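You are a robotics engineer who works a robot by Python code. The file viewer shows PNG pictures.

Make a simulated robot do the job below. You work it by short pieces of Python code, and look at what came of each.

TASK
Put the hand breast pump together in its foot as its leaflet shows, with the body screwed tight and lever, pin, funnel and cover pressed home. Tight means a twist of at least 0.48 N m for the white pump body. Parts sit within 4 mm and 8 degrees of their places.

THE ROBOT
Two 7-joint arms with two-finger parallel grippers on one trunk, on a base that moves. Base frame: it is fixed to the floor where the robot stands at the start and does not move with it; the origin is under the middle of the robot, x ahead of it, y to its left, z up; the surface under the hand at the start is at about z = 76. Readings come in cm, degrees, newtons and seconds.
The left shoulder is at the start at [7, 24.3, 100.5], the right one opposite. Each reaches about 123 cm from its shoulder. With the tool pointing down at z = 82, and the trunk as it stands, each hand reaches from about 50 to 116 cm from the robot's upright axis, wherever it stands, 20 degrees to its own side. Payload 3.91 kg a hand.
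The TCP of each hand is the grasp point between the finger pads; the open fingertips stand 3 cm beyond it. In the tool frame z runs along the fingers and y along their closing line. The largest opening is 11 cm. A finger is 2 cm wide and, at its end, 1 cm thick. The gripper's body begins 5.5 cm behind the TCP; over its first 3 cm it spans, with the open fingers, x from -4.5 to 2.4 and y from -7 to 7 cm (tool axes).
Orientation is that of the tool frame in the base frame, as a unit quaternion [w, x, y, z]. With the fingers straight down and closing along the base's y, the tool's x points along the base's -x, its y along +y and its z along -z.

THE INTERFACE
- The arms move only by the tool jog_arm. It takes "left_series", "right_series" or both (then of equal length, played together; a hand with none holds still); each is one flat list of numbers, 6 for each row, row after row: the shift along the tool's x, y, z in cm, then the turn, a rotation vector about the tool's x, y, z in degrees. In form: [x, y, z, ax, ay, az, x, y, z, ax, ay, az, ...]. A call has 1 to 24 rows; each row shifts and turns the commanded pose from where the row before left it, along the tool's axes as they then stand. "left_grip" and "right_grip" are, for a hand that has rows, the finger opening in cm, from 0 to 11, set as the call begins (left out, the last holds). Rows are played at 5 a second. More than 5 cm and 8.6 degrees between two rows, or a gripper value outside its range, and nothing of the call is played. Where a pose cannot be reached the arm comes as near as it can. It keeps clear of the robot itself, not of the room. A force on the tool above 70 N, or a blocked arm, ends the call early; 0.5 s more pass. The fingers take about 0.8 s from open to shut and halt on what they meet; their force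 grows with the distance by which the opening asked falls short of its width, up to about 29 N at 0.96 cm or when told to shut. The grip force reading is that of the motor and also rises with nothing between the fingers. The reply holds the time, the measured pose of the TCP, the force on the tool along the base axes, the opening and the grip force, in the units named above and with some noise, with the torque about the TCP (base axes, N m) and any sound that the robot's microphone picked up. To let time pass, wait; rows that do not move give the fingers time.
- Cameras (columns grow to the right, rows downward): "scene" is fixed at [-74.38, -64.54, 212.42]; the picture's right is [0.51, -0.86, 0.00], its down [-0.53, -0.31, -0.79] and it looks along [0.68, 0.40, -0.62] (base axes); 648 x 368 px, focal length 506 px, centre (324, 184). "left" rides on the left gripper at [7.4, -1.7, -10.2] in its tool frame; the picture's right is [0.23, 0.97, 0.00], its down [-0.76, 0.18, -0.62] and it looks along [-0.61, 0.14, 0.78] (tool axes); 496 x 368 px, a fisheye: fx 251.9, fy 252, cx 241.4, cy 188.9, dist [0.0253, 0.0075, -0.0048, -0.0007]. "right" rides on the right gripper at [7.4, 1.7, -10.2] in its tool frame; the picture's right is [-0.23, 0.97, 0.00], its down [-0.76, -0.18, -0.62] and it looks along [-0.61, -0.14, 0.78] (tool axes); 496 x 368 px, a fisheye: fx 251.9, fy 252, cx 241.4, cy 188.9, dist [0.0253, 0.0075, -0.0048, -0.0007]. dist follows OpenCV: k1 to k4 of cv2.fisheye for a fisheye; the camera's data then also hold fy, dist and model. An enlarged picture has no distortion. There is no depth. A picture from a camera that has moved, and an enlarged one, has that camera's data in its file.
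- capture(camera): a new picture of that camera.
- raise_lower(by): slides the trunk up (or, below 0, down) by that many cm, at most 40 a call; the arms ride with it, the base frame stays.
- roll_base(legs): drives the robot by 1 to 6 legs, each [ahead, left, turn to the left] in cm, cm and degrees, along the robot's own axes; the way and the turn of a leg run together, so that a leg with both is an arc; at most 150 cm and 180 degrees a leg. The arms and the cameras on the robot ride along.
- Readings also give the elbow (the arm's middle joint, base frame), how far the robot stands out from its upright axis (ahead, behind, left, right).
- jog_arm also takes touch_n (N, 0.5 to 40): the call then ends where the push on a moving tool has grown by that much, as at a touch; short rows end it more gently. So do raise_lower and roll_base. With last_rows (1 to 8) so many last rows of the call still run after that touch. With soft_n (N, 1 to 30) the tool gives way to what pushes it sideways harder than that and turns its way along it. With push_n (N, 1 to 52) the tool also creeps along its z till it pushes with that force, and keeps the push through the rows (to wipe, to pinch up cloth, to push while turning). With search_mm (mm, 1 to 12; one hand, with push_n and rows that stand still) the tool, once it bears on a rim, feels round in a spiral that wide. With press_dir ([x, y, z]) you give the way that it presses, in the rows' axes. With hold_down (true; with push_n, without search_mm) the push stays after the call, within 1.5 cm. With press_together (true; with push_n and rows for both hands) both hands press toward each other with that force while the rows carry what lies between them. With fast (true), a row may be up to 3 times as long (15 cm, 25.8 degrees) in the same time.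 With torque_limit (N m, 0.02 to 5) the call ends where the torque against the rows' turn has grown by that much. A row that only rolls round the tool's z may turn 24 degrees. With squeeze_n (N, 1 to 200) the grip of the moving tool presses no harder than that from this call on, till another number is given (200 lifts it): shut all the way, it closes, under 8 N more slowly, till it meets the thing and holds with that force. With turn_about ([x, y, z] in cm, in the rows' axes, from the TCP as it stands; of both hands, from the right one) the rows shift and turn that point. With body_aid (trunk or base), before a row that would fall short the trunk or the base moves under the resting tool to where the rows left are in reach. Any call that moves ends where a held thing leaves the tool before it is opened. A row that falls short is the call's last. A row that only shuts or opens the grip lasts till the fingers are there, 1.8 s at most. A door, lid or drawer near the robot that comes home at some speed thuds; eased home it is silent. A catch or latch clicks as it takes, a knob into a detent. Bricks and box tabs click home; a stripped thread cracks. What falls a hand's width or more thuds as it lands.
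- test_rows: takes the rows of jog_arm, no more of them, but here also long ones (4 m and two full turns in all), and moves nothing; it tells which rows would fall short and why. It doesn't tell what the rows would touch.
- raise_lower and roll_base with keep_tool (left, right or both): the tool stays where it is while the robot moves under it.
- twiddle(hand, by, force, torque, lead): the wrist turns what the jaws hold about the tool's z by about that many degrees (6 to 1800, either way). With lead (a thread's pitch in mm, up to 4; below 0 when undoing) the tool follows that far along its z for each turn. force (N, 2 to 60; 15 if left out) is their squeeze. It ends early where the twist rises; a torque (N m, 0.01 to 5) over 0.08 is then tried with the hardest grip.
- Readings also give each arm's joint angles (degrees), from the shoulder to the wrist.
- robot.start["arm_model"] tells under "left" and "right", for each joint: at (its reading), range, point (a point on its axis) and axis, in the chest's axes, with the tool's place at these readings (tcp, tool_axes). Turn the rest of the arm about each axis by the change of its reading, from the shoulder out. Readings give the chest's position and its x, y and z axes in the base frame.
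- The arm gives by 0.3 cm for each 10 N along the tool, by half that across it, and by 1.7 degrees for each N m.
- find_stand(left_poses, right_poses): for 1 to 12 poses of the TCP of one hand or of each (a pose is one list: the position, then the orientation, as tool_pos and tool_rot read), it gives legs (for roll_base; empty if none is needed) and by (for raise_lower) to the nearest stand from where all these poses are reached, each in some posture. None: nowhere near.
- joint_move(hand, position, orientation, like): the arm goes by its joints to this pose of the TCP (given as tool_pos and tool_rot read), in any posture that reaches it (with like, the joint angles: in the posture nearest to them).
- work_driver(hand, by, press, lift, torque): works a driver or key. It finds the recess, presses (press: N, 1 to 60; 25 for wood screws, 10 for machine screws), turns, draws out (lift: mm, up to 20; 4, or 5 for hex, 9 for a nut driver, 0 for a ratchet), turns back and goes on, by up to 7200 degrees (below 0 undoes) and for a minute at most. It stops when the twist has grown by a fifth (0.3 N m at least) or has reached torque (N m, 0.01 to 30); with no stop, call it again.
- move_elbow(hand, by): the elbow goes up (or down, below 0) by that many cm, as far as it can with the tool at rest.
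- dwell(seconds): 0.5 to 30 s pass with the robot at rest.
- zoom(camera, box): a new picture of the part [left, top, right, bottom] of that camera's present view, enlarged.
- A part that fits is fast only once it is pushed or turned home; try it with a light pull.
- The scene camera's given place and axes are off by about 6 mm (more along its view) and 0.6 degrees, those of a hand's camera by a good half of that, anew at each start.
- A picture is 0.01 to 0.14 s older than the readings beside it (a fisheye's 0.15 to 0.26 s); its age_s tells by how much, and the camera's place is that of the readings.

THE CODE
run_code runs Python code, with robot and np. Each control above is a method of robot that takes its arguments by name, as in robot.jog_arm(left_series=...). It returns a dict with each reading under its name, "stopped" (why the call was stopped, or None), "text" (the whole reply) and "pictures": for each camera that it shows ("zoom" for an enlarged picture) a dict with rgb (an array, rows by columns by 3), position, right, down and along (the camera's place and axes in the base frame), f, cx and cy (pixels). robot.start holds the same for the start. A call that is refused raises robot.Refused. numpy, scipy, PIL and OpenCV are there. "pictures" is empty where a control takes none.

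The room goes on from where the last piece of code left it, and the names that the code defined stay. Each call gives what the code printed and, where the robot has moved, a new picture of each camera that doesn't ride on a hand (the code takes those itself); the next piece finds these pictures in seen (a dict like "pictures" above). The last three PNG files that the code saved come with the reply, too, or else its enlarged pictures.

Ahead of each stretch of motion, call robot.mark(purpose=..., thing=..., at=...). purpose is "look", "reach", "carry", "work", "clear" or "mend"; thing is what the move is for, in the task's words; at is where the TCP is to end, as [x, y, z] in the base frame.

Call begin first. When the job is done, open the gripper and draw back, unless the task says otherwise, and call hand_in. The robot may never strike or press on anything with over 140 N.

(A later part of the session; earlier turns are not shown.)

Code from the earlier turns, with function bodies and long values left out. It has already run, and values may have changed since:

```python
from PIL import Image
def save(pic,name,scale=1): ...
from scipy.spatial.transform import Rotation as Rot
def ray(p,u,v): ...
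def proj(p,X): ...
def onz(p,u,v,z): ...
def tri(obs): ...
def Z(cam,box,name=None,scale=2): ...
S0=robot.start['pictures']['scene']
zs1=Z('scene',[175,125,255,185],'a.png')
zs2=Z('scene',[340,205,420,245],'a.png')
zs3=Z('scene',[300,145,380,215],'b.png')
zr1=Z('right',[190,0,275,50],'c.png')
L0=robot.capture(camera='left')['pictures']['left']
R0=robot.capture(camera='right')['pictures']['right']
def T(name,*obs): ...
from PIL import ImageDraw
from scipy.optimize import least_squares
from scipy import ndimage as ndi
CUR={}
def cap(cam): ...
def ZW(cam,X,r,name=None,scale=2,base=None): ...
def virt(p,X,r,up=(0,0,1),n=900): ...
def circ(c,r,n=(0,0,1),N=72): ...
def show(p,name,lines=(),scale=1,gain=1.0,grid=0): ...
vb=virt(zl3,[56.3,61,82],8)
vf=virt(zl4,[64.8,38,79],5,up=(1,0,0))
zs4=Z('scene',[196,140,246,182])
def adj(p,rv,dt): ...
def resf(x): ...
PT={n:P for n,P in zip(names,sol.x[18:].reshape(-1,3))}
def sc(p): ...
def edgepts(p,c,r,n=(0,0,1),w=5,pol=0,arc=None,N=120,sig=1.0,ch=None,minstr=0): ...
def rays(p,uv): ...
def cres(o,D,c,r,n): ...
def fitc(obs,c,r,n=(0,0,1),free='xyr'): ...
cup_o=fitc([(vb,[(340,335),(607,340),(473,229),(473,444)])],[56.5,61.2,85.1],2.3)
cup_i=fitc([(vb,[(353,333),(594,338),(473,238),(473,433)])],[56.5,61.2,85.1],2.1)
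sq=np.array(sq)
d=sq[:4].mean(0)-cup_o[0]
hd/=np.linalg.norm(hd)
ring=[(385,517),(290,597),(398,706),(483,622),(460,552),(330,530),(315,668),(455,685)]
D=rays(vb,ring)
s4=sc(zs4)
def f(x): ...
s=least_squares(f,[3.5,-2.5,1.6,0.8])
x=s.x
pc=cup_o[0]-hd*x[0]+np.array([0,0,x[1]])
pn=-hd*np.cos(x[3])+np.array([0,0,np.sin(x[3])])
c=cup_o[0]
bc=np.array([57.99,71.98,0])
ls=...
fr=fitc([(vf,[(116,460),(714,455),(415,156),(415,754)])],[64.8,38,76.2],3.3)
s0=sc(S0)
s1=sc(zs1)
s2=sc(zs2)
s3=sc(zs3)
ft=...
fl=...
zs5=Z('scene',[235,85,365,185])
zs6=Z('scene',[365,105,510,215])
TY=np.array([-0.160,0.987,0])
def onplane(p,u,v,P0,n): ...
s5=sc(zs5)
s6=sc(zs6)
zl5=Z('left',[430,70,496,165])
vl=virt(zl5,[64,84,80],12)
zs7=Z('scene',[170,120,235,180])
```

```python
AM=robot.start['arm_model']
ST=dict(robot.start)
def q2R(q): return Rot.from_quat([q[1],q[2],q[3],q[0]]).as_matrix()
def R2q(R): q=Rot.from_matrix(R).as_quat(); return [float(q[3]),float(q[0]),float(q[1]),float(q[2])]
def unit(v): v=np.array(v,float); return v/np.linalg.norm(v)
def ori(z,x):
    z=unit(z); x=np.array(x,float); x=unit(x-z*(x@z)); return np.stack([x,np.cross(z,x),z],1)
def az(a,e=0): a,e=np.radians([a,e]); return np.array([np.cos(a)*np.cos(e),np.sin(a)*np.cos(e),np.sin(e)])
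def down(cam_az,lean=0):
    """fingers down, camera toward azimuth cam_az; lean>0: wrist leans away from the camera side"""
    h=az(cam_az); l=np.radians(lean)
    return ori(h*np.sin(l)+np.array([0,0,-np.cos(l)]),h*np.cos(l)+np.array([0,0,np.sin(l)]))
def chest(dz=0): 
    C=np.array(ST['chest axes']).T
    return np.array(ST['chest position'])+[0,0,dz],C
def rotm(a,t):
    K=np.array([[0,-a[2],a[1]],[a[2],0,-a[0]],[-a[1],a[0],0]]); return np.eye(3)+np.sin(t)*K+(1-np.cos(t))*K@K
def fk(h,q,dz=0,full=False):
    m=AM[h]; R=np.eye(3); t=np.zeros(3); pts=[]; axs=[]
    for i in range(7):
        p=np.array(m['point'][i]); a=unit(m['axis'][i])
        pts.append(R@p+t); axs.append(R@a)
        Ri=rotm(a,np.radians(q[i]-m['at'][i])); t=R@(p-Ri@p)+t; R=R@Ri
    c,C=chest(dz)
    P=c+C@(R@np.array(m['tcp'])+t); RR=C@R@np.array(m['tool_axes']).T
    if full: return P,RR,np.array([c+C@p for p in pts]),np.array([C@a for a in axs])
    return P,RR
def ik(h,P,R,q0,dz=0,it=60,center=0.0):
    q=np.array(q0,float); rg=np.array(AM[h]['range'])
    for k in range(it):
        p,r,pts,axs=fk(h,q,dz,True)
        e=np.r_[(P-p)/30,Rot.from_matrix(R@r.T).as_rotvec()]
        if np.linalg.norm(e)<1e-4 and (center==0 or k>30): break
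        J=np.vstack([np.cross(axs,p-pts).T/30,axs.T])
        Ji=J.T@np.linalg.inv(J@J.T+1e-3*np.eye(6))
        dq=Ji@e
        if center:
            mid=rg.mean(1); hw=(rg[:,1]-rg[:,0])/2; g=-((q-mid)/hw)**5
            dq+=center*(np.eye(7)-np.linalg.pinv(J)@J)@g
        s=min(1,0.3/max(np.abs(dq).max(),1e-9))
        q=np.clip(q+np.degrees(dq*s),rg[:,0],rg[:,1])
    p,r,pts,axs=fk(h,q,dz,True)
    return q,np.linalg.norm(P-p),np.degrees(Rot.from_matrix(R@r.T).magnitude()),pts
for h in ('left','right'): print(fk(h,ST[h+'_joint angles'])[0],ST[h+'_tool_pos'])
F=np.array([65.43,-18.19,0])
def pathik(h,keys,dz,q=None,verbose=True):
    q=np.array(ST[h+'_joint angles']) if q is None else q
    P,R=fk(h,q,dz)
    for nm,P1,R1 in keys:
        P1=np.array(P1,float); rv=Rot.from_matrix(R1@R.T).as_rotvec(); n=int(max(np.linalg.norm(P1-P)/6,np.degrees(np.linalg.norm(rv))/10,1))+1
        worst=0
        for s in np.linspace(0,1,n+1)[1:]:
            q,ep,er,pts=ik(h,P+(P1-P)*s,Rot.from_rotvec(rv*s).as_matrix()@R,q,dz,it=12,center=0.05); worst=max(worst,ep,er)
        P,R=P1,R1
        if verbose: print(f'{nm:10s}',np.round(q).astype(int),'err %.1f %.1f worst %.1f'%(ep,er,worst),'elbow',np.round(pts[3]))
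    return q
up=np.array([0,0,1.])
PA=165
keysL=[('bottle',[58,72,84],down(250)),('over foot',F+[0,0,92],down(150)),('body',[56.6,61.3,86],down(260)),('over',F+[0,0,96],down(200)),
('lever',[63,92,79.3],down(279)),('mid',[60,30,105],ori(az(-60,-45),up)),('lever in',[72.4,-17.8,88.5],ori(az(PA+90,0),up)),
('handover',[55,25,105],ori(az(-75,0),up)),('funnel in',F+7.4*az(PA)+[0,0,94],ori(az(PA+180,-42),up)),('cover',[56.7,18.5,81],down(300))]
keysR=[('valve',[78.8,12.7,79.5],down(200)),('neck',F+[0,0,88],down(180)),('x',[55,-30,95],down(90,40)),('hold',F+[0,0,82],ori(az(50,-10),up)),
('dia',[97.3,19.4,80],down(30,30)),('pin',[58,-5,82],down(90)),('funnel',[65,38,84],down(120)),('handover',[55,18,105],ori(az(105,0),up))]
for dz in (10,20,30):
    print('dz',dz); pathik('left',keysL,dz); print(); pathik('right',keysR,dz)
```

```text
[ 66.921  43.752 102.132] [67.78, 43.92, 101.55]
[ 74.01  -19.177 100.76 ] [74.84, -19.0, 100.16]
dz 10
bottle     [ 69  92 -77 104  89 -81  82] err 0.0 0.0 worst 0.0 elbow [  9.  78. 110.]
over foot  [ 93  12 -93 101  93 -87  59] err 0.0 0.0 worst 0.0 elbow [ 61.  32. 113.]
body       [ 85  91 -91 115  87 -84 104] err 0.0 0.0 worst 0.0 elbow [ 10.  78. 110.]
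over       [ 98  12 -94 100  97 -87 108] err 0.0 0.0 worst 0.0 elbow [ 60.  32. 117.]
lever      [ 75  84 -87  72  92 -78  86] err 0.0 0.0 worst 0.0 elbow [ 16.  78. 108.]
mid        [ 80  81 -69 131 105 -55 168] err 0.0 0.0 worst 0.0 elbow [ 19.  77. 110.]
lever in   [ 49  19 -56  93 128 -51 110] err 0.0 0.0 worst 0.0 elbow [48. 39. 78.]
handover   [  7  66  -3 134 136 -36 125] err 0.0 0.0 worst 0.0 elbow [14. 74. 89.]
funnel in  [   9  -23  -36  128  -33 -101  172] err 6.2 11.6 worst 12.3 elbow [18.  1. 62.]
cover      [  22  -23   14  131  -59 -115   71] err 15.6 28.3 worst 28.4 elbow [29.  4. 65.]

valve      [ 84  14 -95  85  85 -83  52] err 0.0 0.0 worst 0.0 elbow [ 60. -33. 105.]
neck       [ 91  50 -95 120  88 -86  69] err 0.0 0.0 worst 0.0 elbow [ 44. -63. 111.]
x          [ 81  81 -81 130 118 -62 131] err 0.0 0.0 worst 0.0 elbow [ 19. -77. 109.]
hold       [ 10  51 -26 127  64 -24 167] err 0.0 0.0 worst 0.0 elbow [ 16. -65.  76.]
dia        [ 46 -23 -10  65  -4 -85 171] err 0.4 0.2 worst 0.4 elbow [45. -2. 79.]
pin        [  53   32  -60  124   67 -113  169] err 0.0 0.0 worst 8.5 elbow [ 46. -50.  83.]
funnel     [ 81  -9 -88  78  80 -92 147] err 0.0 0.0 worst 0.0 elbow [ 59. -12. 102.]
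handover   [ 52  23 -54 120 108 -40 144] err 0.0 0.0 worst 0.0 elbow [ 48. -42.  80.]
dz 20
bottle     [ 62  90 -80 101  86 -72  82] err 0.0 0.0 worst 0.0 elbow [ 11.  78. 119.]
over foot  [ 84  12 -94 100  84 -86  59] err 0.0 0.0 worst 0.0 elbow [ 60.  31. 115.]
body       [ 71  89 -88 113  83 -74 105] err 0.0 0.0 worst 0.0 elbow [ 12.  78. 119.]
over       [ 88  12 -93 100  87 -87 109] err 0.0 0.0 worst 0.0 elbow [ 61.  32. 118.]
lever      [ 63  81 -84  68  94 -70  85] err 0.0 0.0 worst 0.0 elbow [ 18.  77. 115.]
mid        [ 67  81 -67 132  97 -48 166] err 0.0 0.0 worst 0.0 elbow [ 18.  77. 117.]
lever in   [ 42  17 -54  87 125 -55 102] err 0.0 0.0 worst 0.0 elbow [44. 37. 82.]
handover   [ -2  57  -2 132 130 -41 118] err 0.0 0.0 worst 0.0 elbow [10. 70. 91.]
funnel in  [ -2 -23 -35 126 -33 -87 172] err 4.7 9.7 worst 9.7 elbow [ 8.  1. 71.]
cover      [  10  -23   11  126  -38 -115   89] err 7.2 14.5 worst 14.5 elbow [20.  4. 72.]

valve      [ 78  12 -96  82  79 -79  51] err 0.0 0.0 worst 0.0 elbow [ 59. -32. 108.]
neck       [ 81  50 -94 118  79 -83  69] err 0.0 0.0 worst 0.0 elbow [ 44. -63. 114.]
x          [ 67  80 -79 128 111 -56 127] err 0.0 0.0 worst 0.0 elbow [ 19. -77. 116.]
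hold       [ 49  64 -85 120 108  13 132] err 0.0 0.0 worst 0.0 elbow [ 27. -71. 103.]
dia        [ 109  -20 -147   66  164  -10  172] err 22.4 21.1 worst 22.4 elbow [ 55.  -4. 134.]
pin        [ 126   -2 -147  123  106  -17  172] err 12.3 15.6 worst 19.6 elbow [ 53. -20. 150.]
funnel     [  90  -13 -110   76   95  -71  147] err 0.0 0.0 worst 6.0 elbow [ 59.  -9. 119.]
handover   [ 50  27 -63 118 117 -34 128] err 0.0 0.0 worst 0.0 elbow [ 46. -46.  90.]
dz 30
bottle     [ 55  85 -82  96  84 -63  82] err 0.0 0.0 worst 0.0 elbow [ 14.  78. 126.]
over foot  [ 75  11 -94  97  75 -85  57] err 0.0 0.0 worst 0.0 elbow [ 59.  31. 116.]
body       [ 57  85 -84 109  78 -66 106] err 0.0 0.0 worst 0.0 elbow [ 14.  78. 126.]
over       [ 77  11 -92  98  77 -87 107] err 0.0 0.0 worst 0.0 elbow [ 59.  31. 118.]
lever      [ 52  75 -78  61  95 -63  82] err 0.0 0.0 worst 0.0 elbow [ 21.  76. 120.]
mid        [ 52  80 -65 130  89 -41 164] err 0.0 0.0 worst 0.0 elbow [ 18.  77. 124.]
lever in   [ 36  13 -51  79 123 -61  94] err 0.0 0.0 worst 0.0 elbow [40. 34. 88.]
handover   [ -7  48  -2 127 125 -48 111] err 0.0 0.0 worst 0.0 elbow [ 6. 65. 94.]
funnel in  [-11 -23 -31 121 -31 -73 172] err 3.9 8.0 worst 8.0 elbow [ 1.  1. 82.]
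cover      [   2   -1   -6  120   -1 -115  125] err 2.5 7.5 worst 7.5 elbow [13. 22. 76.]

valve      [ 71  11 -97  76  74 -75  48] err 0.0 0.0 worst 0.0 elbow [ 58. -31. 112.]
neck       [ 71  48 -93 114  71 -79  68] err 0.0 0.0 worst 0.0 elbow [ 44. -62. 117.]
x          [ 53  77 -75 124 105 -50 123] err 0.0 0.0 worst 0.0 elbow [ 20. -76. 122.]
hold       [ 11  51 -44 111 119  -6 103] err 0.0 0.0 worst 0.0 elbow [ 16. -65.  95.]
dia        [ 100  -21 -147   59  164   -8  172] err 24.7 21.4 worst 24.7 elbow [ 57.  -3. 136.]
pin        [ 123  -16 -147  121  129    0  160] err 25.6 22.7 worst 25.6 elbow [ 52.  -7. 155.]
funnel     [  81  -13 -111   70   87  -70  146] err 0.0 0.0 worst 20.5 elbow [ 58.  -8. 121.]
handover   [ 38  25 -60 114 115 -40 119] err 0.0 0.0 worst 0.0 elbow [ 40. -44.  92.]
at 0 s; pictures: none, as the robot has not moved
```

```python
from scipy.spatial.transform import Slerp
LOG=[]
def upd(r,quiet=False):
    for k,v in r.items():
        if k not in ('pictures','text'): ST[k]=v
    LOG.append({k:v for k,v in r.items() if k!='pictures'})
    if not quiet: brief(r)
    return r
def brief(r):
    print('t',r.get('t'),'stopped:',r.get('stopped'))
    for h in ('left','right'):
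        if h+'_tool_pos' in r:
            R=q2R(r[h+'_tool_rot'])
            print(' ',h,r[h+'_tool_pos'],'z',R[:,2],'x',R[:,0],'open',r[h+'_opening'],'gf',r[h+'_gripper_force'],'F',r[h+'_wrist_force'],'T',r[h+'_wrist_torque'],'q',r.get(h+'_joint angles'),'elb',r.get(h+'_elbow'))
    known=('t:','left_','right_','trunk','robot x','stands','chest')
    ex=[l for l in r['text'].split('\n') if l.strip() and not l.startswith(known)]
    if ex: print('  text:',' | '.join(ex))
def pose(h): return np.array(ST[h+'_tool_pos'],float),q2R(ST[h+'_tool_rot'])
def dense(start,wps,blend=4.0,M=40):
    """dense path through waypoints with rounded corners -> positions, rotations"""
    K=[start]+[(np.array(w[0],float),w[1]) for w in wps]
    Ps=[K[0][0]]; Rs=[K[0][1]]
    def lerp(a,b,s): return a[0]+(b[0]-a[0])*s, Rot.from_rotvec(Rot.from_matrix(b[1]@a[1].T).as_rotvec()*s).as_matrix()@a[1]
    cur=K[0]
    for i in range(1,len(K)):
        if i<len(K)-1:
            b=wps[i-1][2] if len(wps[i-1])>2 else blend
            l0=np.linalg.norm(K[i][0]-K[i-1][0]); l1=np.linalg.norm(K[i+1][0]-K[i][0])
            a=lerp(K[i],K[i-1],min(0.5,b/max(l0,1e-6))); c=lerp(K[i],K[i+1],min(0.5,b/max(l1,1e-6)))
        else: a=K[i]; c=None
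        for s in np.linspace(0,1,M)[1:]:
            p,r=lerp(cur,a,s); Ps.append(p); Rs.append(r)
        if c is not None:
            for s in np.linspace(0,1,M)[1:]:
                p,r=lerp(lerp(a,K[i],s),lerp(K[i],c,s),s); Ps.append(p); Rs.append(r)
            cur=c
    return np.array(Ps),Rot.from_matrix(np.array(Rs))
def cost(Ps,Rs,v,w):
    d=np.linalg.norm(np.diff(Ps,axis=0),axis=1); a=np.degrees((Rs[1:]*Rs[:-1].inv()).magnitude())
    return np.r_[0,np.cumsum(np.maximum(d/v,a/w)+1e-9)]
def profile(n,ease=True):
    wv=np.ones(n)
    if ease and n>=4:
        wv[0]=0.55; wv[-1]=0.4
        if n>=7: wv[-2]=0.75
    return np.r_[0,np.cumsum(wv)]/wv.sum(),wv.sum()
def plan(paths,v=4.6,w=8.0,blend=4.0,n=None,ease=True,start=None):
    D={}
    for h,wps in paths.items():
        Ps,Rs=dense(start[h] if start else pose(h),wps,blend); D[h]=(Ps,Rs,cost(Ps,Rs,v,w))
    need=max(d[2][-1] for d in D.values())
    if n is None:
        n=1
        while profile(n,ease)[1]<need-1e-6: n+=1
    s=profile(n,ease)[0]; out={}
    for h,(Ps,Rs,c) in D.items():
        t=np.clip(s*c[-1],0,c[-1]); P=np.stack([np.interp(t,c,Ps[:,k]) for k in range(3)],1); R=Slerp(c,Rs)(t).as_matrix()
        out[h]=(P,R)
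    return out
def torows(P,R):
    return [np.r_[R[i].T@(P[i+1]-P[i]),np.degrees(Rot.from_matrix(R[i].T@R[i+1]).as_rotvec())] for i in range(len(P)-1)]
def flat(rows): return [round(float(x),4) for r in rows for x in r]
def test(pl):
    kw={}
    for h,(P,R) in pl.items():
        n=len(P)-1; idx=np.unique(np.round(np.linspace(0,n,min(n,24)+1)).astype(int)); kw[h+'_series']=flat(torows(P[idx],R[idx]))
    r=robot.test_rows(**kw); print('rows',n,'test:',r['text']); return r
def run(pl,grip={},still=0,quiet=False,**kw):
    rows={h:torows(*pl[h])+[np.zeros(6)]*still for h in pl}; n=len(next(iter(rows.values())))
    k=int(np.ceil(n/24)); cuts=np.round(np.linspace(0,n,k+1)).astype(int)
    for a,b in zip(cuts[:-1],cuts[1:]):
        args={h+'_series':flat(rows[h][a:b]) for h in rows}
        if a==0:
            for h,g in grip.items(): args[h+'_grip']=g
        r=upd(robot.jog_arm(**args,**kw),quiet=True)
        if r['stopped']: break
    if not quiet: brief(r)
    return r
def mark(p,thing,at): robot.mark(purpose=p,thing=thing,at=[round(float(x),1) for x in at])
mark('reach','pink bottle',[58,72,84])
r=upd(robot.raise_lower(by=20,keep_tool='both')); print(r['text'])
```

```text
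t 3.5 stopped: None
  left [67.8, 43.9, 101.5] z [-0.002 -0.002 -1.   ] x [-1.     0.     0.002] open 11.0 gf 0.0 F [-0.1, -0.7, -0.3] T [0.02, 0.02, -0.01] q [68.8, 70.2, -63.8, 114.1, 85.8, -98.2, 41.9] elb [27.75, 73.88, 114.08]
  right [74.89, -19.17, 100.18] z [ 0.    -0.002 -1.   ] x [-1.  0. -0.] open 11.0 gf 0.1 F [0.2, -1.3, 0.0] T [0.01, -0.02, 0.04] q [72.0, 44.4, -67.3, 108.3, 80.3, -103.1, 60.2] elb [46.55, -59.76, 109.04]
t: 3.5
left_tool_pos: [67.8, 43.9, 101.5]
left_tool_rot: [-0.001, 0.0, 1.0, -0.001]
left_wrist_force: [-0.1, -0.7, -0.3]
left_wrist_torque: [0.02, 0.02, -0.01]
left_opening: 11.0
left_gripper_force: 0.0
left_joint angles: [68.8, 70.2, -63.8, 114.1, 85.8, -98.2, 41.9]
left_elbow: [27.75, 73.88, 114.08]
right_tool_pos: [74.89, -19.17, 100.18]
right_tool_rot: [0.0, 0.0, 1.0, -0.001]
right_wrist_force: [0.2, -1.3, 0.0]
right_wrist_torque: [0.01, -0.02, 0.04]
right_opening: 11.0
right_gripper_force: 0.1
right_joint angles: [72.0, 44.4, -67.3, 108.3, 80.3, -103.1, 60.2]
right_elbow: [46.55, -59.76, 109.04]
trunk travel left (down, up): [-65.0, 29.0]
robot x, y, heading: [-0.14, 0.27, -0.1]
stands out: [80.9, 27.0, 83.3, 68.7]
chest position: [1.07, 0.06, 120.29]
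chest axes: [[1.0, 0.0, -0.0088], [0.0, 1.0, -0.0015], [0.0088, 0.0015, 1.0]]
at 3 s; pictures: scene
```

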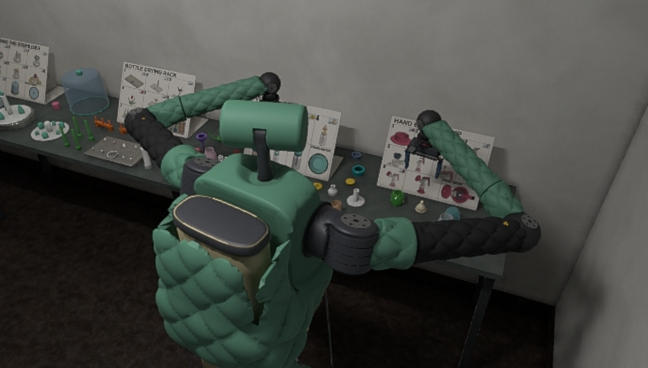

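```python
for i in range(4):
    r=robot.capture(camera='right'); p=r['pictures']['right']; print(p['position'],p['along'],[k for k in r.keys()][:6])
cap('right'); cap('left'); cap('scene')
rF0=Z('right',[175,0,290,12]); show(rF0,'a.png',scale=2,gain=1.4,grid=100)
sLev=sc(Z('scene',[172,132,216,168])); show(sLev,'b.png',scale=2,gain=1.4,grid=100)
lCov=Z('left',[20,0,130,12]); show(lCov,'c.png',scale=2,gain=1.4,grid=100)
```

```text
[ 67.53 -17.28 110.28] [ 0.605 -0.142 -0.784] ['stopped', 'text', 'taken', 'pictures']
[ 67.53 -17.28 110.28] [ 0.605 -0.142 -0.784] ['stopped', 'text', 'taken', 'pictures']
[ 67.53 -17.28 110.28] [ 0.605 -0.142 -0.784] ['stopped', 'text', 'taken', 'pictures']
[ 67.53 -17.28 110.28] [ 0.605 -0.142 -0.784] ['stopped', 'text', 'taken', 'pictures']
at 3 s; pictures: a.png, b.png, c.png
```

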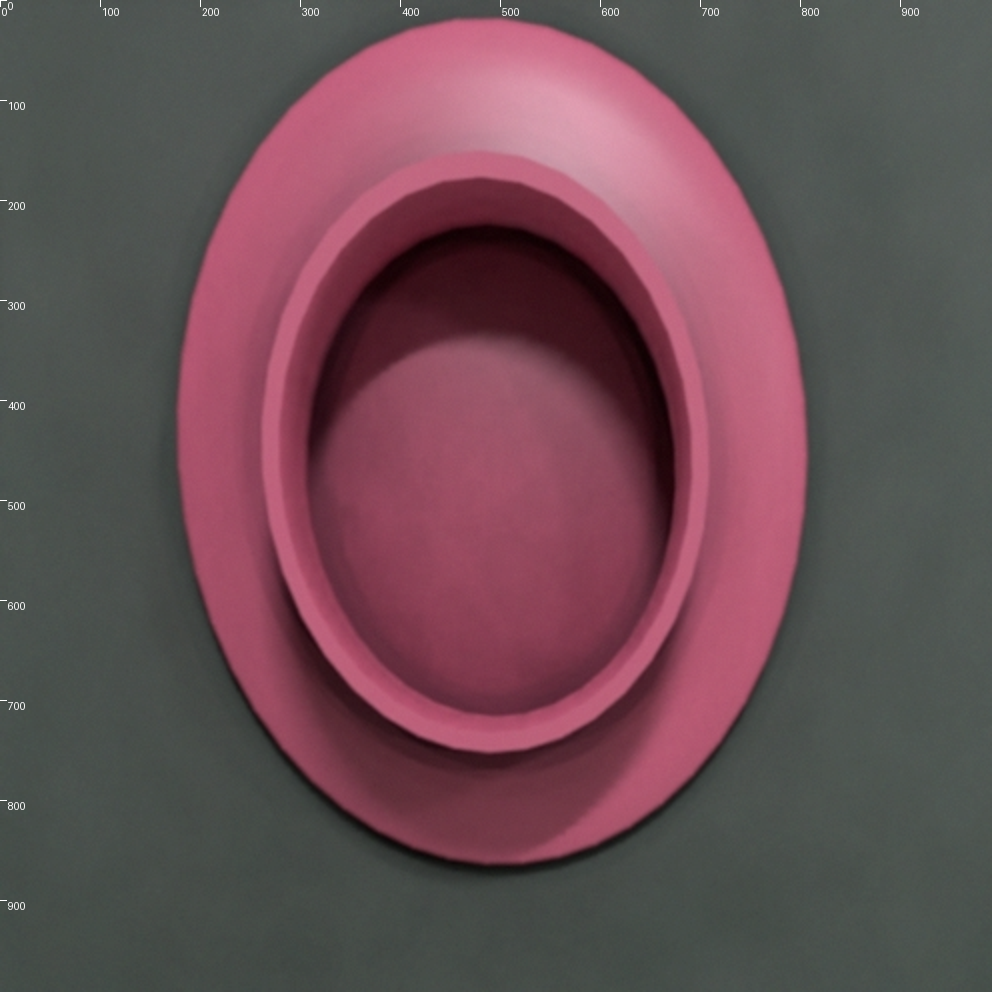

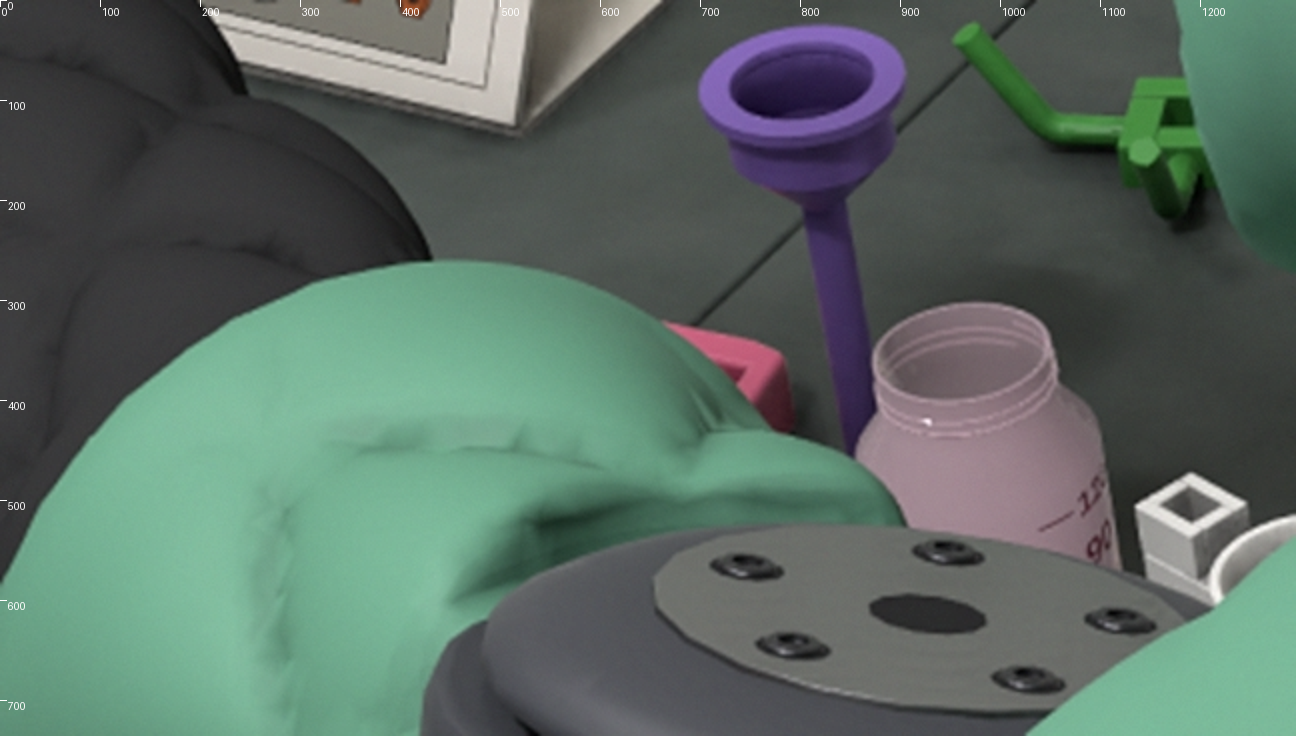

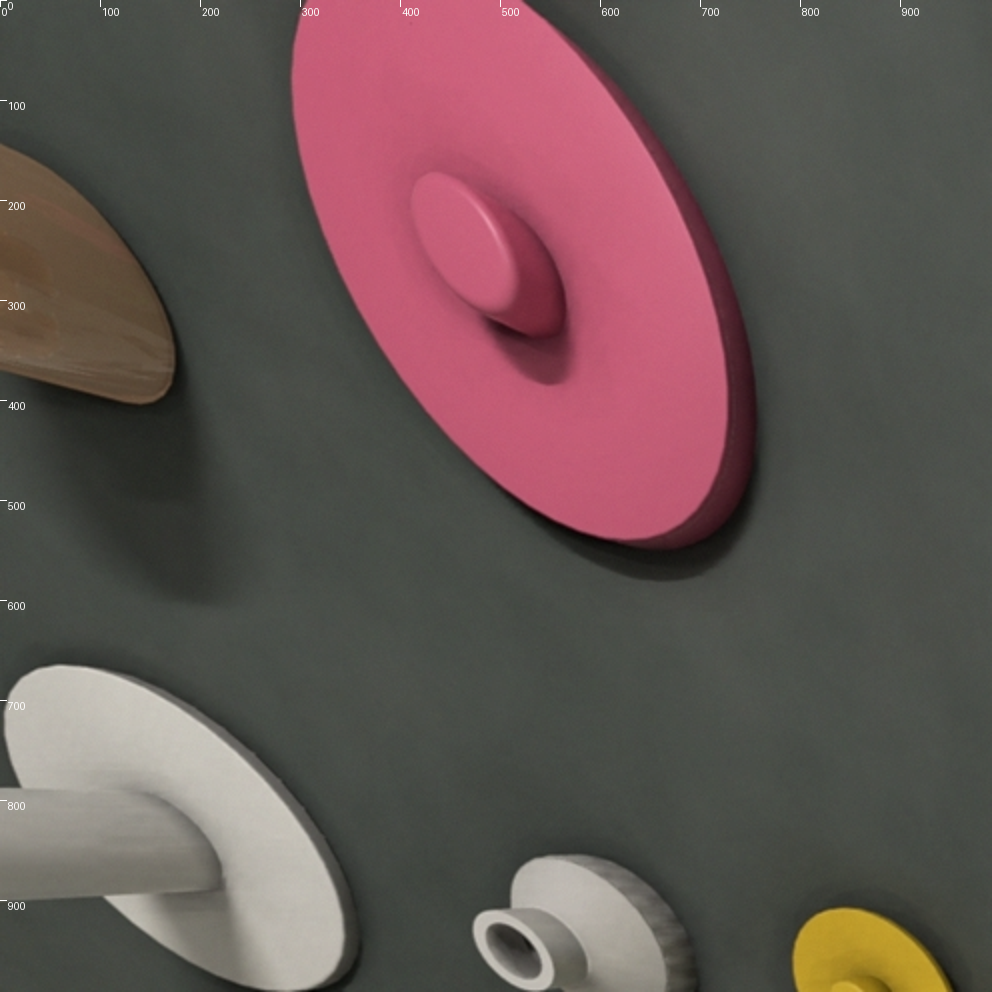

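```python
import time
FE=dict(position=np.zeros(3),right=np.array([1.,0,0]),down=np.array([0,1.,0]),along=np.array([0,0,1.]),f=251.9,fy=252.,cx=241.4,cy=188.9,dist=R0['dist'],model='fisheye')
def und(u,v): d=ray(FE,u,v); return d[:2]/d[2]
for box in ([350,0,470,90],[175,0,290,12],[20,0,130,12],[200,150,280,230],[200,150,280,170],[362,8,442,74],[175,15,235,75],[100,-40,200,60],[200,-60,260,-10]):
    t=time.time()
    try: p=Z('left',box)
    except Exception as e: print(box,e); continue
    H,W=p['rgb'].shape[:2]
    c=np.array([und(u,v) for u in (box[0],box[2]) for v in (box[1],box[3])])
    print(box,(W,H),'x',np.round([-p['cx']/p['f'],(W-p['cx'])/p['f']],3),'y',np.round([-p['cy']/p['f'],(H-p['cy'])/p['f']],3),'| corners',c.min(0),c.max(0),round(time.time()-t,2))
```

```text
[350, 0, 470, 90] (496, 496) x [0.44  2.145] y [-2.144 -0.438] | corners [ 0.482 -1.384] [ 1.675 -0.439] 1.08
[175, 0, 290, 12] (496, 496) x [-0.329  0.238] y [-1.166 -0.6  ] | corners [-0.329 -0.936] [ 0.238 -0.842] 1.29
[20, 0, 130, 12] (496, 496) x [-1.568 -0.565] y [-1.619 -0.615] | corners [-1.568 -1.337] [-0.565 -0.897] 0.55
[200, 150, 280, 230] (496, 496) x [-0.167  0.156] y [-0.157  0.166] | corners [-0.167 -0.157] [0.156 0.166] 1.3
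[200, 150, 280, 170] (496, 496) x [-0.167  0.155] y [-0.277  0.045] | corners [-0.167 -0.157] [ 0.156 -0.076] 1.12
[362, 8, 442, 74] (496, 496) x [0.555 1.271] y [-1.195 -0.479] | corners [ 0.554 -1.145] [ 1.27  -0.528] 2.12
[175, 15, 235, 75] (496, 496) x [-0.348  0.003] y [-0.833 -0.482] | corners [-0.318 -0.833] [-0.027 -0.483] 1.42
[100, -40, 200, 60] -40 is not a number from 0 to 368
[200, -60, 260, -10] -60 is not a number from 0 to 368
at 3 s; pictures: 045_zoom.png, 046_zoom.png, 047_zoom.png
```

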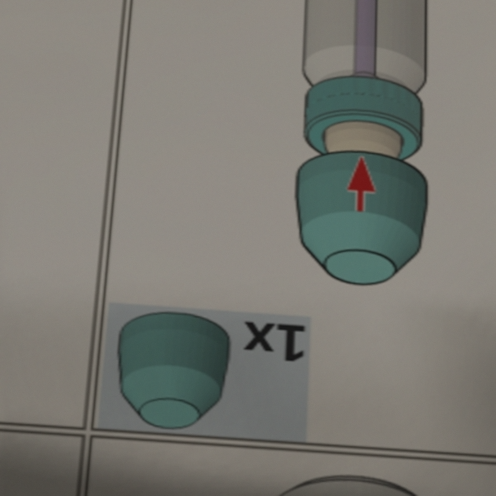

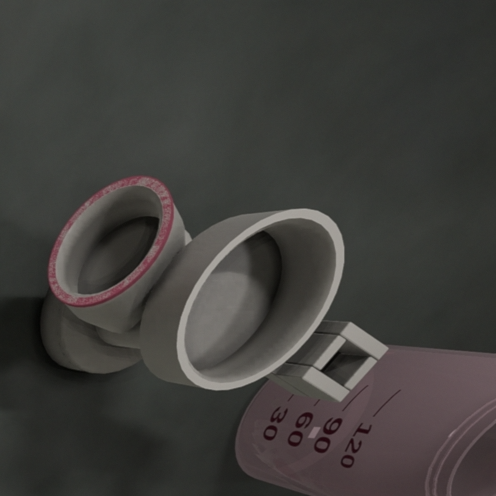

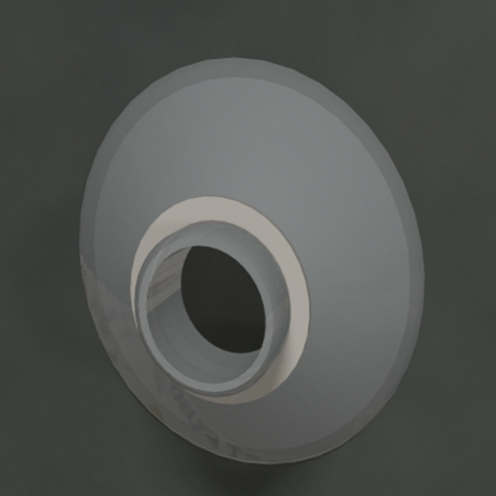

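```python
CAL={'left':np.zeros(6),'right':np.zeros(6)}
def fix(p,cal=None):
    """apply mount correction (camera frame: shift cm, rotvec rad)"""
    raw=p.get('raw',p); cal=CAL[raw['cam']] if cal is None else cal
    M=np.array([raw['right'],raw['down'],raw['along']]).T; U,_,Vt=np.linalg.svd(M); M=U@Vt
    M2=M@Rot.from_rotvec(cal[3:]).as_matrix()
    q=dict(raw); q.update(position=np.array(raw['position'])+M@cal[:3],right=M2[:,0],down=M2[:,1],along=M2[:,2],raw=raw); return q
VIEW={'left':0,'right':0}
def HZ(cam,box):
    p=Z(cam,box); p['cam']=cam; p['t']=ST['t']; p['hand']=pose(cam); return fix(p)
def hcap(cam):
    p=robot.capture(camera=cam)['pictures'][cam]; p['cam']=cam; p['t']=ST['t']; p['hand']=pose(cam); CUR[cam]=fix(p); return CUR[cam]
def boxsq(b):
    us=np.linspace(b[0],b[2],3); vs=np.linspace(b[1],b[3],3)
    c=np.array([und(u,v) for u in us for v in vs]); lo,hi=c.min(0),c.max(0); m=(lo+hi)/2; s=(hi-lo).max()/2
    return m,s
def look(cam,pts,margin=0.12):
    p=CUR[cam]; M=np.array([p['right'],p['down'],p['along']]).T; c=(np.atleast_2d(pts)-p['position'])@M; n=c[:,:2]/c[:,2:]
    lo,hi=n.min(0),n.max(0); m=(lo+hi)/2; s=(hi-lo).max()/2*(1+margin)+0.015
    uv=proj(FE,np.c_[[m[0]-s,m[0]+s,m[0],m[0],m[0]],[m[1],m[1],m[1]-s,m[1]+s,m[1]],np.ones(5)])
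    best=None
    uc,vc=np.clip(uv[4],[6,5],[490,363])
    for hw in np.unique(np.round(np.geomspace(6,240,40))):
        for du in (0,-0.15,0.15,-0.3,0.3):
            u0=np.clip(uc+du*hw,hw,496-hw) if hw<248 else 248
            b=[int(u0-hw),int(max(0,vc-5)),int(u0+hw),int(min(368,vc+5))]
            if max(np.hypot(u-241.4,v-188.9) for u in (b[0],b[2]) for v in (b[1],b[3]))>288: continue
            mm,ss=boxsq(b); short=np.maximum(0,np.abs(mm-m)+(hi-lo)/2+s-(hi-lo).max()/2-ss).sum()
            k=ss+20*short
            if best is None or k<best[0]: best=(k,b)
    return HZ(cam,best[1])
LM={}; OBS=[]
def lm(name,c,r,n=(0,0,1)): LM[name]=dict(c=np.array(c,float),r=float(r),n=unit(n))
def snap(p,c,r,n=(0,0,1),ws=(14,6,3),free='xyr',**kw):
    c=np.array(c,float)
    for w in ws:
        uv=edgepts(p,c,r,n,w=w,**kw)
        c,r,n,e=fitc([(p,uv)],c,r,n,free=free)
    res=cres(p['position'],rays(p,uv),c,r,n); ok=np.abs(res)<max(3*e,0.008)
    return uv[ok],c,r,n,e
SHEET=[]
def obs(cam,name,pic=None,pol=0,arc=None,ch=None,ws=(14,6,3),free='xy',add=True,margin=0.35):
    L=LM[name]; p=pic or look(cam,circ(L['c'],L['r'],L['n']),margin)
    pxcm=np.linalg.norm(np.diff(proj(p,circ(L['c'],L['r'],L['n'])),axis=0),axis=1).sum()/(6.283*L['r'])
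    uv,c,r,n,e=snap(p,L['c'],L['r'],L['n'],ws=ws[:-1] if len(ws)>2 else ws,free=free,pol=pol,arc=arc,ch=ch)
    uv,c,r,n,e=snap(p,c,r,n,ws=(ws[-2],ws[-1]),free=free+'r',pol=pol,arc=arc,ch=ch)
    print(f'{name:12s} {cam[0]} c',c,'r %.3f'%r,'e %.4f'%e,'n',len(uv),'d',c-L['c'],'px/cm %.0f'%pxcm)
    im=Image.fromarray(np.clip(p['rgb']*1.4,0,255).astype(np.uint8)); d=ImageDraw.Draw(im)
    for u,v in uv: d.ellipse([u-1,v-1,u+1,v+1],fill='lime')
    d.text((4,4),name+' '+cam,fill='yellow'); SHEET.append(im)
    o=dict(name=name,cam=cam,pic=p,uv=uv,c=c,r=r,n=n,t=ST['t'])
    if add: OBS.append(o)
    return o
def sheet(name='a.png',cols=3):
    global SHEET
    n=len(SHEET); cols=min(cols,n); rows=(n+cols-1)//cols; im=Image.new('RGB',(cols*496,rows*496))
    for i,s in enumerate(SHEET): im.paste(s,((i%cols)*496,(i//cols)*496))
    im.save(name); SHEET=[]
hcap('left'); hcap('right')
lm('flange',[65.45,-18.17,76.2],4.6); lm('ring',[65.43,-18.2,78.45],3.02)
lm('valve',[78.8,12.6,77.8],1.9); lm('wtube',[69.9,5.1,82.1],1.1); lm('wsmall',[69.7,16,79.9],0.9); lm('ydisc',[69.45,23.7,76.8],2.25)
lm('cup',[56.6,61.38,85.1],2.21); lm('frim',[65.15,38.02,76.2],3.63); lm('purple',[62.35,79.2,88.2],1.95)
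obs('right','flange',pol=-1,ch=[1,0,0]); obs('right','valve',pol=-1,ch=[1,1,-1],ws=(40,20,6,3)); obs('left','valve',pol=-1,ch=[1,1,-1],ws=(40,20,6,3))
obs('left','cup',pol=-1,ws=(8,4,3)); obs('left','frim',pol=-1,ws=(8,4,3)); obs('left','ydisc',pol=-1,ch=[1,1,-1],ws=(40,20,6,3))
sheet()
```

```text
flange       r c [ 65.375 -18.125  76.2  ] r 4.557 e 0.0007 n 94 d [-0.075  0.045  0.   ] px/cm 33
valve        r c [78.766 12.493 77.8  ] r 1.856 e 0.0029 n 80 d [-0.034 -0.107  0.   ] px/cm 77
valve        l c [78.747 12.322 77.8  ] r 1.875 e 0.0029 n 113 d [-0.053 -0.278  0.   ] px/cm 60
cup          l c [56.655 61.335 85.1  ] r 2.206 e 0.0037 n 119 d [ 0.055 -0.045  0.   ] px/cm 71
frim         l c [65.181 38.002 76.2  ] r 3.620 e 0.0045 n 115 d [ 0.031 -0.018  0.   ] px/cm 41
ydisc        l c [69.357 23.187 76.8  ] r 2.258 e 0.0030 n 113 d [-0.093 -0.513  0.   ] px/cm 65
at 3 s; pictures: a.png
```

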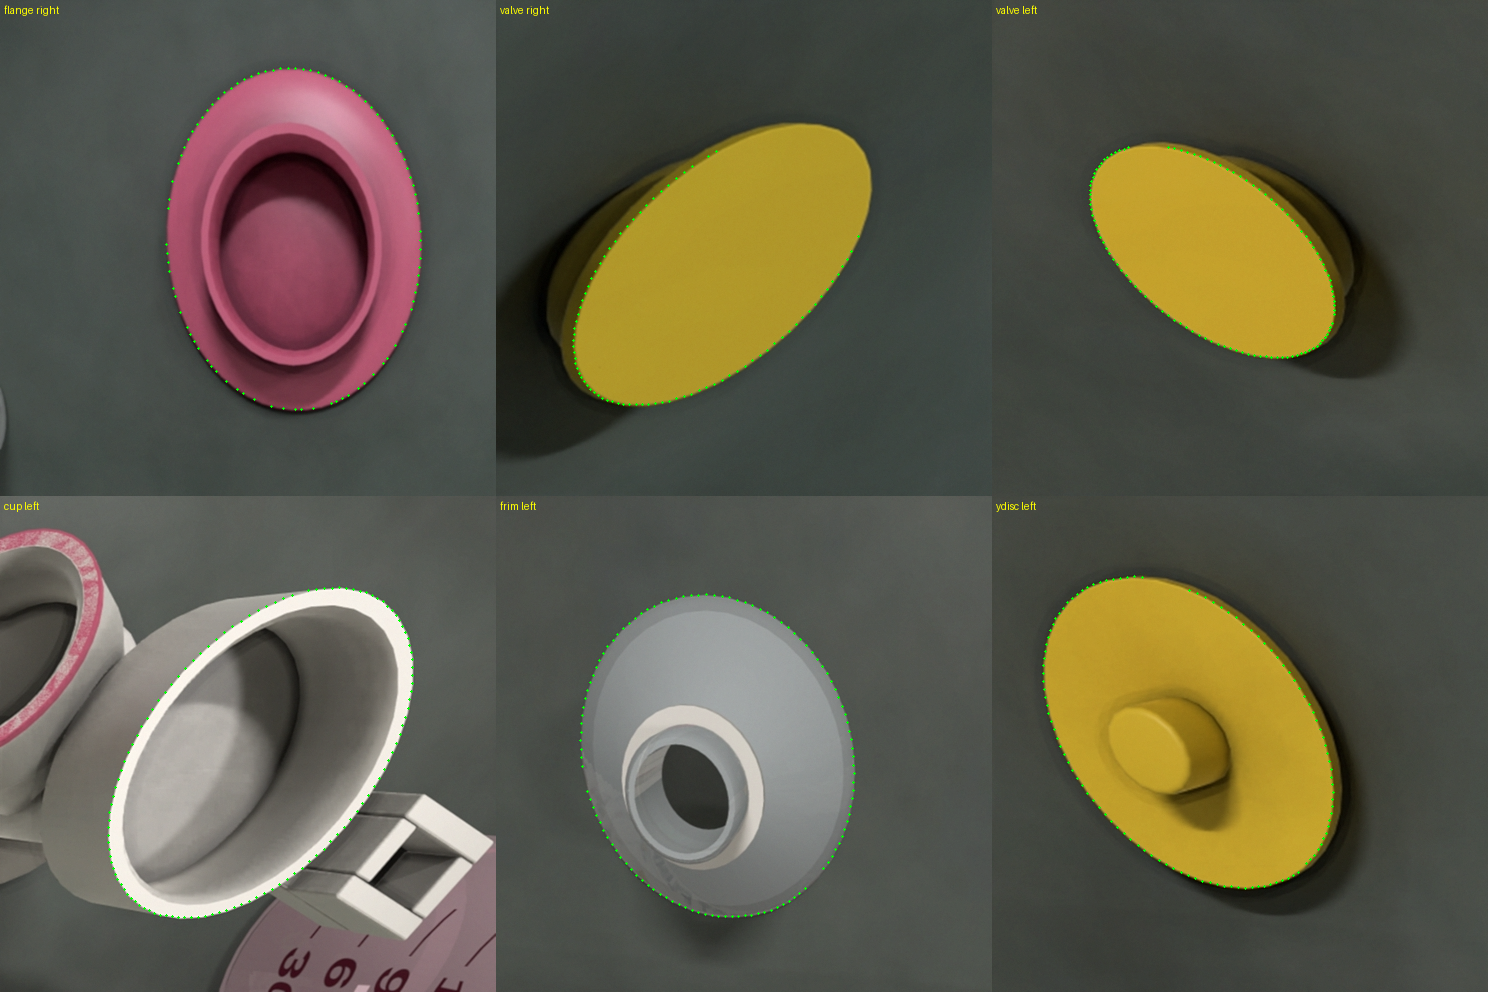

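```python
lm('ydisc',[69.36,23.3,76.9],2.25); lm('valve',[78.76,12.42,77.87],1.865)
lm('teal',[87.5,13.1,78.5],1.65); lm('dia',[97.3,19.3,77.95],2.1); lm('cover',[56.6,18.2,77.0],3.85); lm('neck',[58.0,72.0,86.0],1.9); lm('wdisc',[69.9,5.1,76.5],3.6)
obs('right','wtube',pol=-1,ws=(40,20,6,3),margin=0.9); obs('left','wtube',pol=-1,ws=(40,20,6,3),margin=0.9)
obs('right','wsmall',pol=-1,ws=(40,20,6,3),margin=0.9); obs('left','wsmall',pol=-1,ws=(40,20,6,3),margin=0.9)
obs('right','dia',pol=-1,ws=(20,10,6,3),ch=[0,0,1]); obs('left','purple',pol=-1,ws=(20,10,6,3),ch=[0,0,1])
obs('right','ring',pol=-1,ws=(6,4,3),ch=[1,0,0]); obs('left','cover',pol=-1,ws=(20,10,6,3),ch=[1,0,0]); obs('left','neck',pol=-1,ws=(10,6,3),ch=[1,0,0])
sheet()
```

```text
wtube        r c [69.961  5.056 82.1  ] r 1.086 e 0.0014 n 117 d [ 0.061 -0.044  0.   ] px/cm 93
Traceback (most recent call last):
  File "code17", line 40, in snap
    c,r,n,e=fitc([(p,uv)],c,r,n,free=free)
            ~~~~^^^^^^^^^^^^^^^^^^^^^^^^^^
  File "code10", line 37, in fitc
    s=least_squares(f,x0[idx],loss='soft_l1',f_scale=0.015)
  File "code10", line 36, in <lambda>
    f=lambda y: np.concatenate([cres(o,D,*un(y)) for o,D in data])
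                                ~~~~^^^^^^^^^^^^
  File "code10", line 26, in cres
    t=((c-o)@n)/(D@n); P=o+D*t[:,None]; e=P-c; L=np.linalg.norm(e,axis=1)
                 ~^~
ValueError: matmul: Input operand 1 has a mismatch in its core dimension 0, with gufunc signature (n?,k),(k,m?)->(n?,m?) (size 3 is different from 0)
at 3 s; pictures: 056_zoom.png, 057_zoom.png
```

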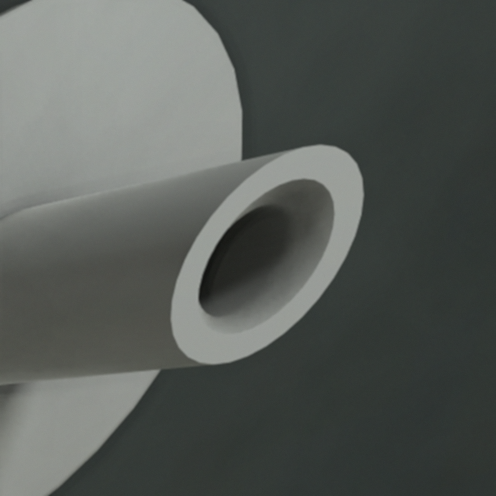

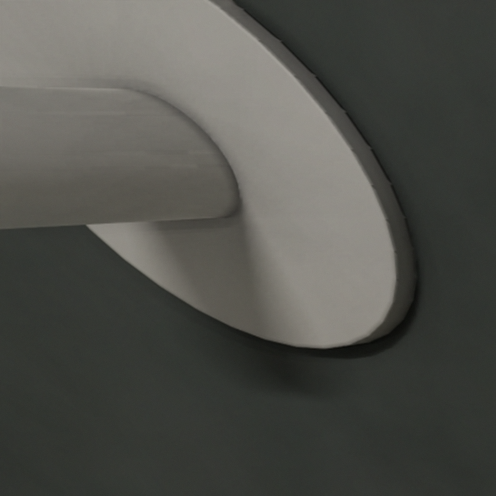

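```python
_obs=obs
def obs(*a,**k):
    try: return _obs(*a,**k)
    except Exception as e: print(a[:2],'failed',str(e)[:60])
obs('right','wsmall',pol=-1,ws=(40,20,6,3),margin=0.9); obs('left','wsmall',pol=-1,ws=(40,20,6,3),margin=0.9)
obs('right','dia',pol=-1,ws=(20,10,6,3),ch=[0,0,1]); obs('left','purple',pol=-1,ws=(20,10,6,3),ch=[0,0,1])
obs('right','ring',pol=-1,ws=(6,4,3),ch=[1,0,0]); obs('left','cover',pol=-1,ws=(20,10,6,3),ch=[1,0,0]); obs('left','neck',pol=-1,ws=(10,6,3),ch=[1,0,0])
obs('right','ydisc',pol=-1,ch=[1,1,-1],ws=(40,20,6,3))
sheet()
```

```text
('right', 'wsmall') failed 'NoneType' object is not subscriptable
wsmall       l c [69.591 15.61  79.9  ] r 0.907 e 0.0003 n 116 d [-0.109 -0.39   0.   ] px/cm 81
dia          r c [97.294 19.64  77.95 ] r 2.192 e 0.0032 n 118 d [-0.006  0.34   0.   ] px/cm 49
purple       l c [62.341 79.118 88.2  ] r 1.963 e 0.0102 n 51 d [-0.009 -0.082  0.   ] px/cm 84
ring         r c [ 65.38  -18.133  78.45 ] r 3.021 e 0.0050 n 104 d [-0.05   0.067  0.   ] px/cm 47
cover        l c [56.6   18.377 77.   ] r 3.936 e 0.0070 n 100 d [0.    0.177 0.   ] px/cm 29
neck         l c [57.962 71.941 86.   ] r 1.888 e 0.0140 n 44 d [-0.038 -0.059  0.   ] px/cm 70
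('right', 'ydisc') failed 'NoneType' object is not subscriptable
at 3 s; pictures: a.png
```

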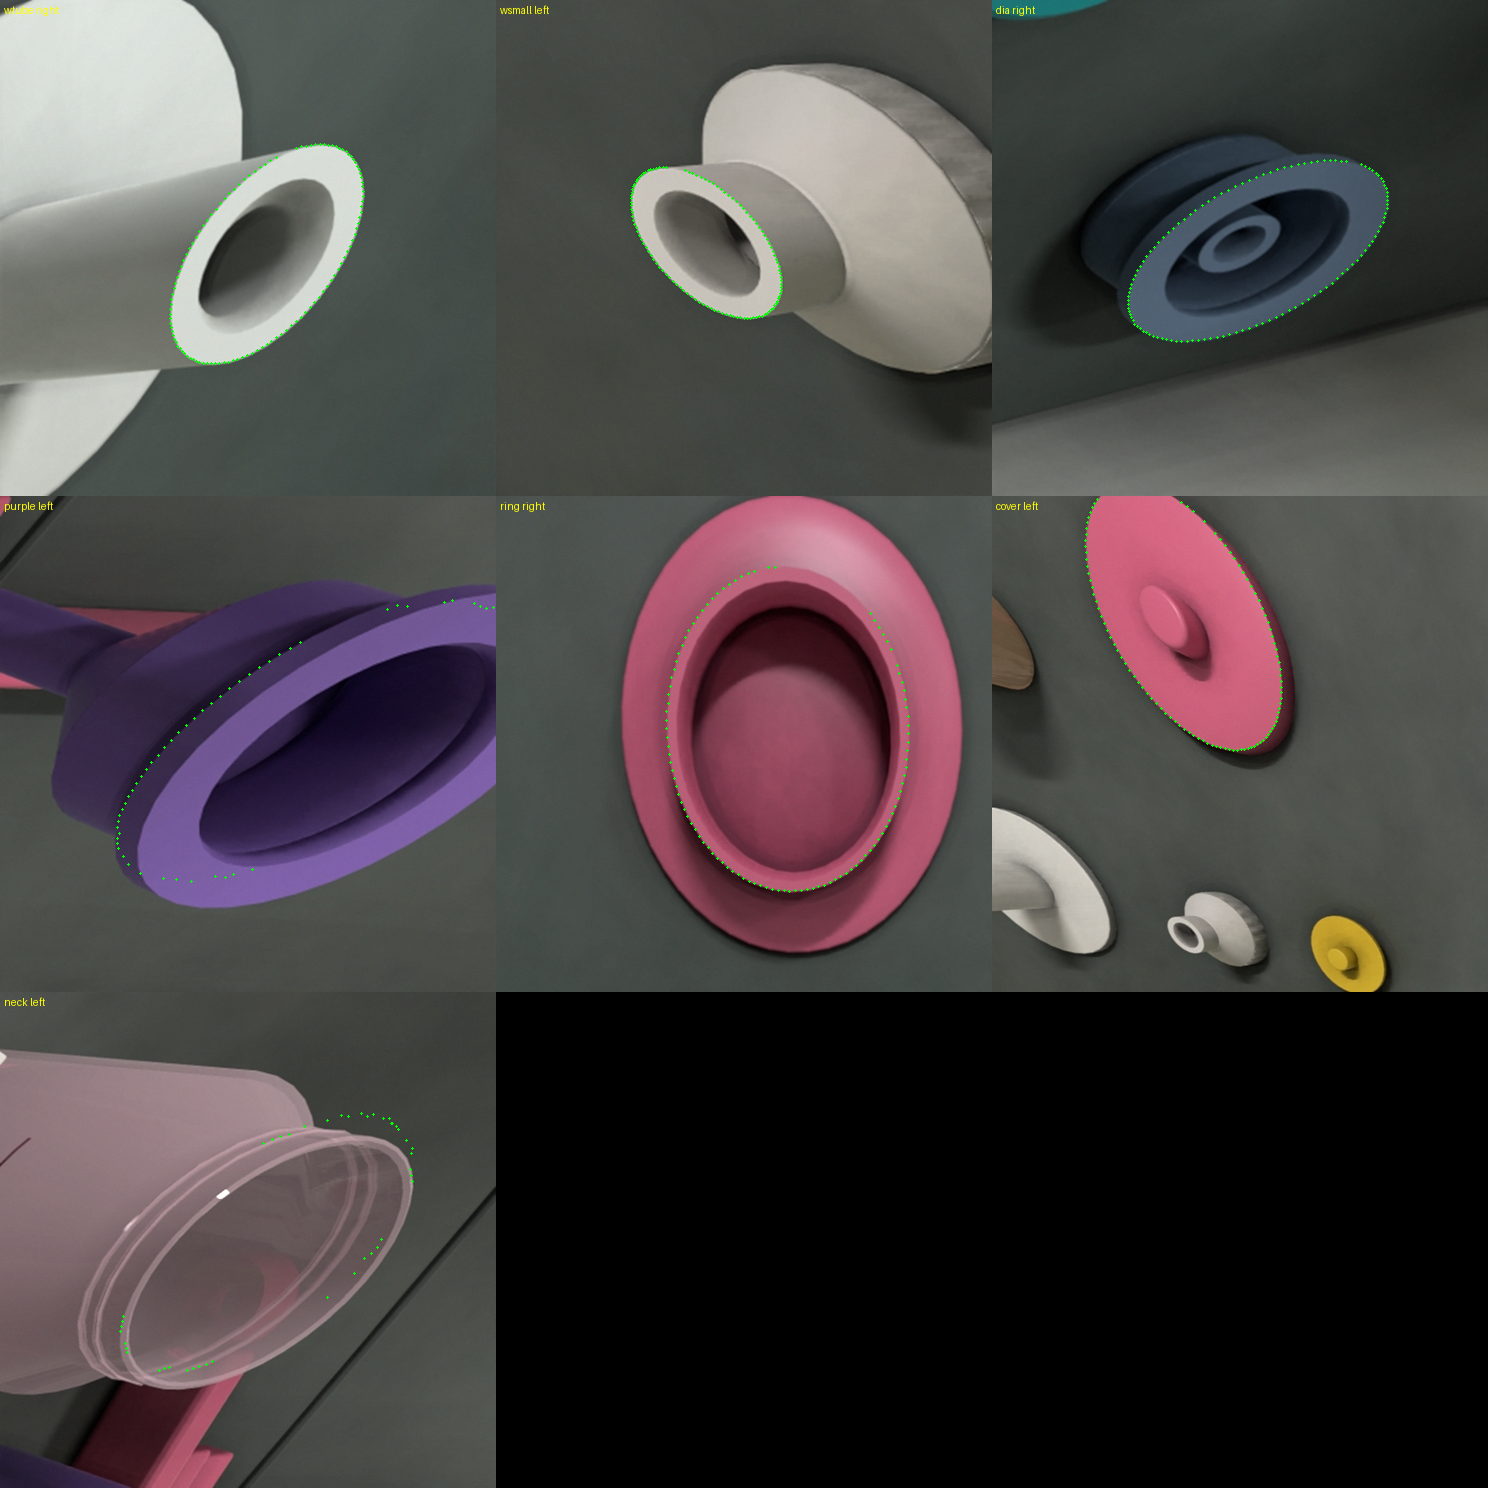

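```python
def getobs(name,cam): return [o for o in OBS if o['name']==name and o['cam']==cam][-1]
def drop(name,cam):
    o=getobs(name,cam); OBS[:]=[x for x in OBS if x is not o]; return o
def reobs(name,cam,pts,pic=None,**k):
    if pic is None: pic=drop(name,cam)['pic']
    L=LM[name]; c,r,n,e=fitc([(pic,np.array(pts,float))],L['c'],L['r'],L['n'],free='xyr' if len(pts)>=4 else 'xy'); lm(name,c,r,n)
    k.setdefault('ws',(5,3,2.5)); k.setdefault('pol',-1)
    return obs(cam,name,pic=pic,**k)
reobs('purple','left',[(137,370),(210,411),(400,113),(270,185),(450,325)],ch=[0,0,1])
reobs('neck','left',[(121,340),(412,192),(345,142),(195,397),(222,198),(330,335)],ch=[1,0,0])
sheet()
pl=plan({'left':[([58.0,72.0,95.5],down(250))],'right':[([78.8,12.4,88],down(262))]}); test(pl)
```

```text
purple       l c [62.281 79.87  88.2  ] r 2.262 e 0.0027 n 58 d [0.054 0.001 0.   ] px/cm 85
neck         l c [58.198 72.232 86.   ] r 1.916 e 0.0044 n 117 d [ 0.004 -0.025  0.   ] px/cm 70
rows 12 test: every row is in reach
at 3 s; pictures: scene, a.png
```

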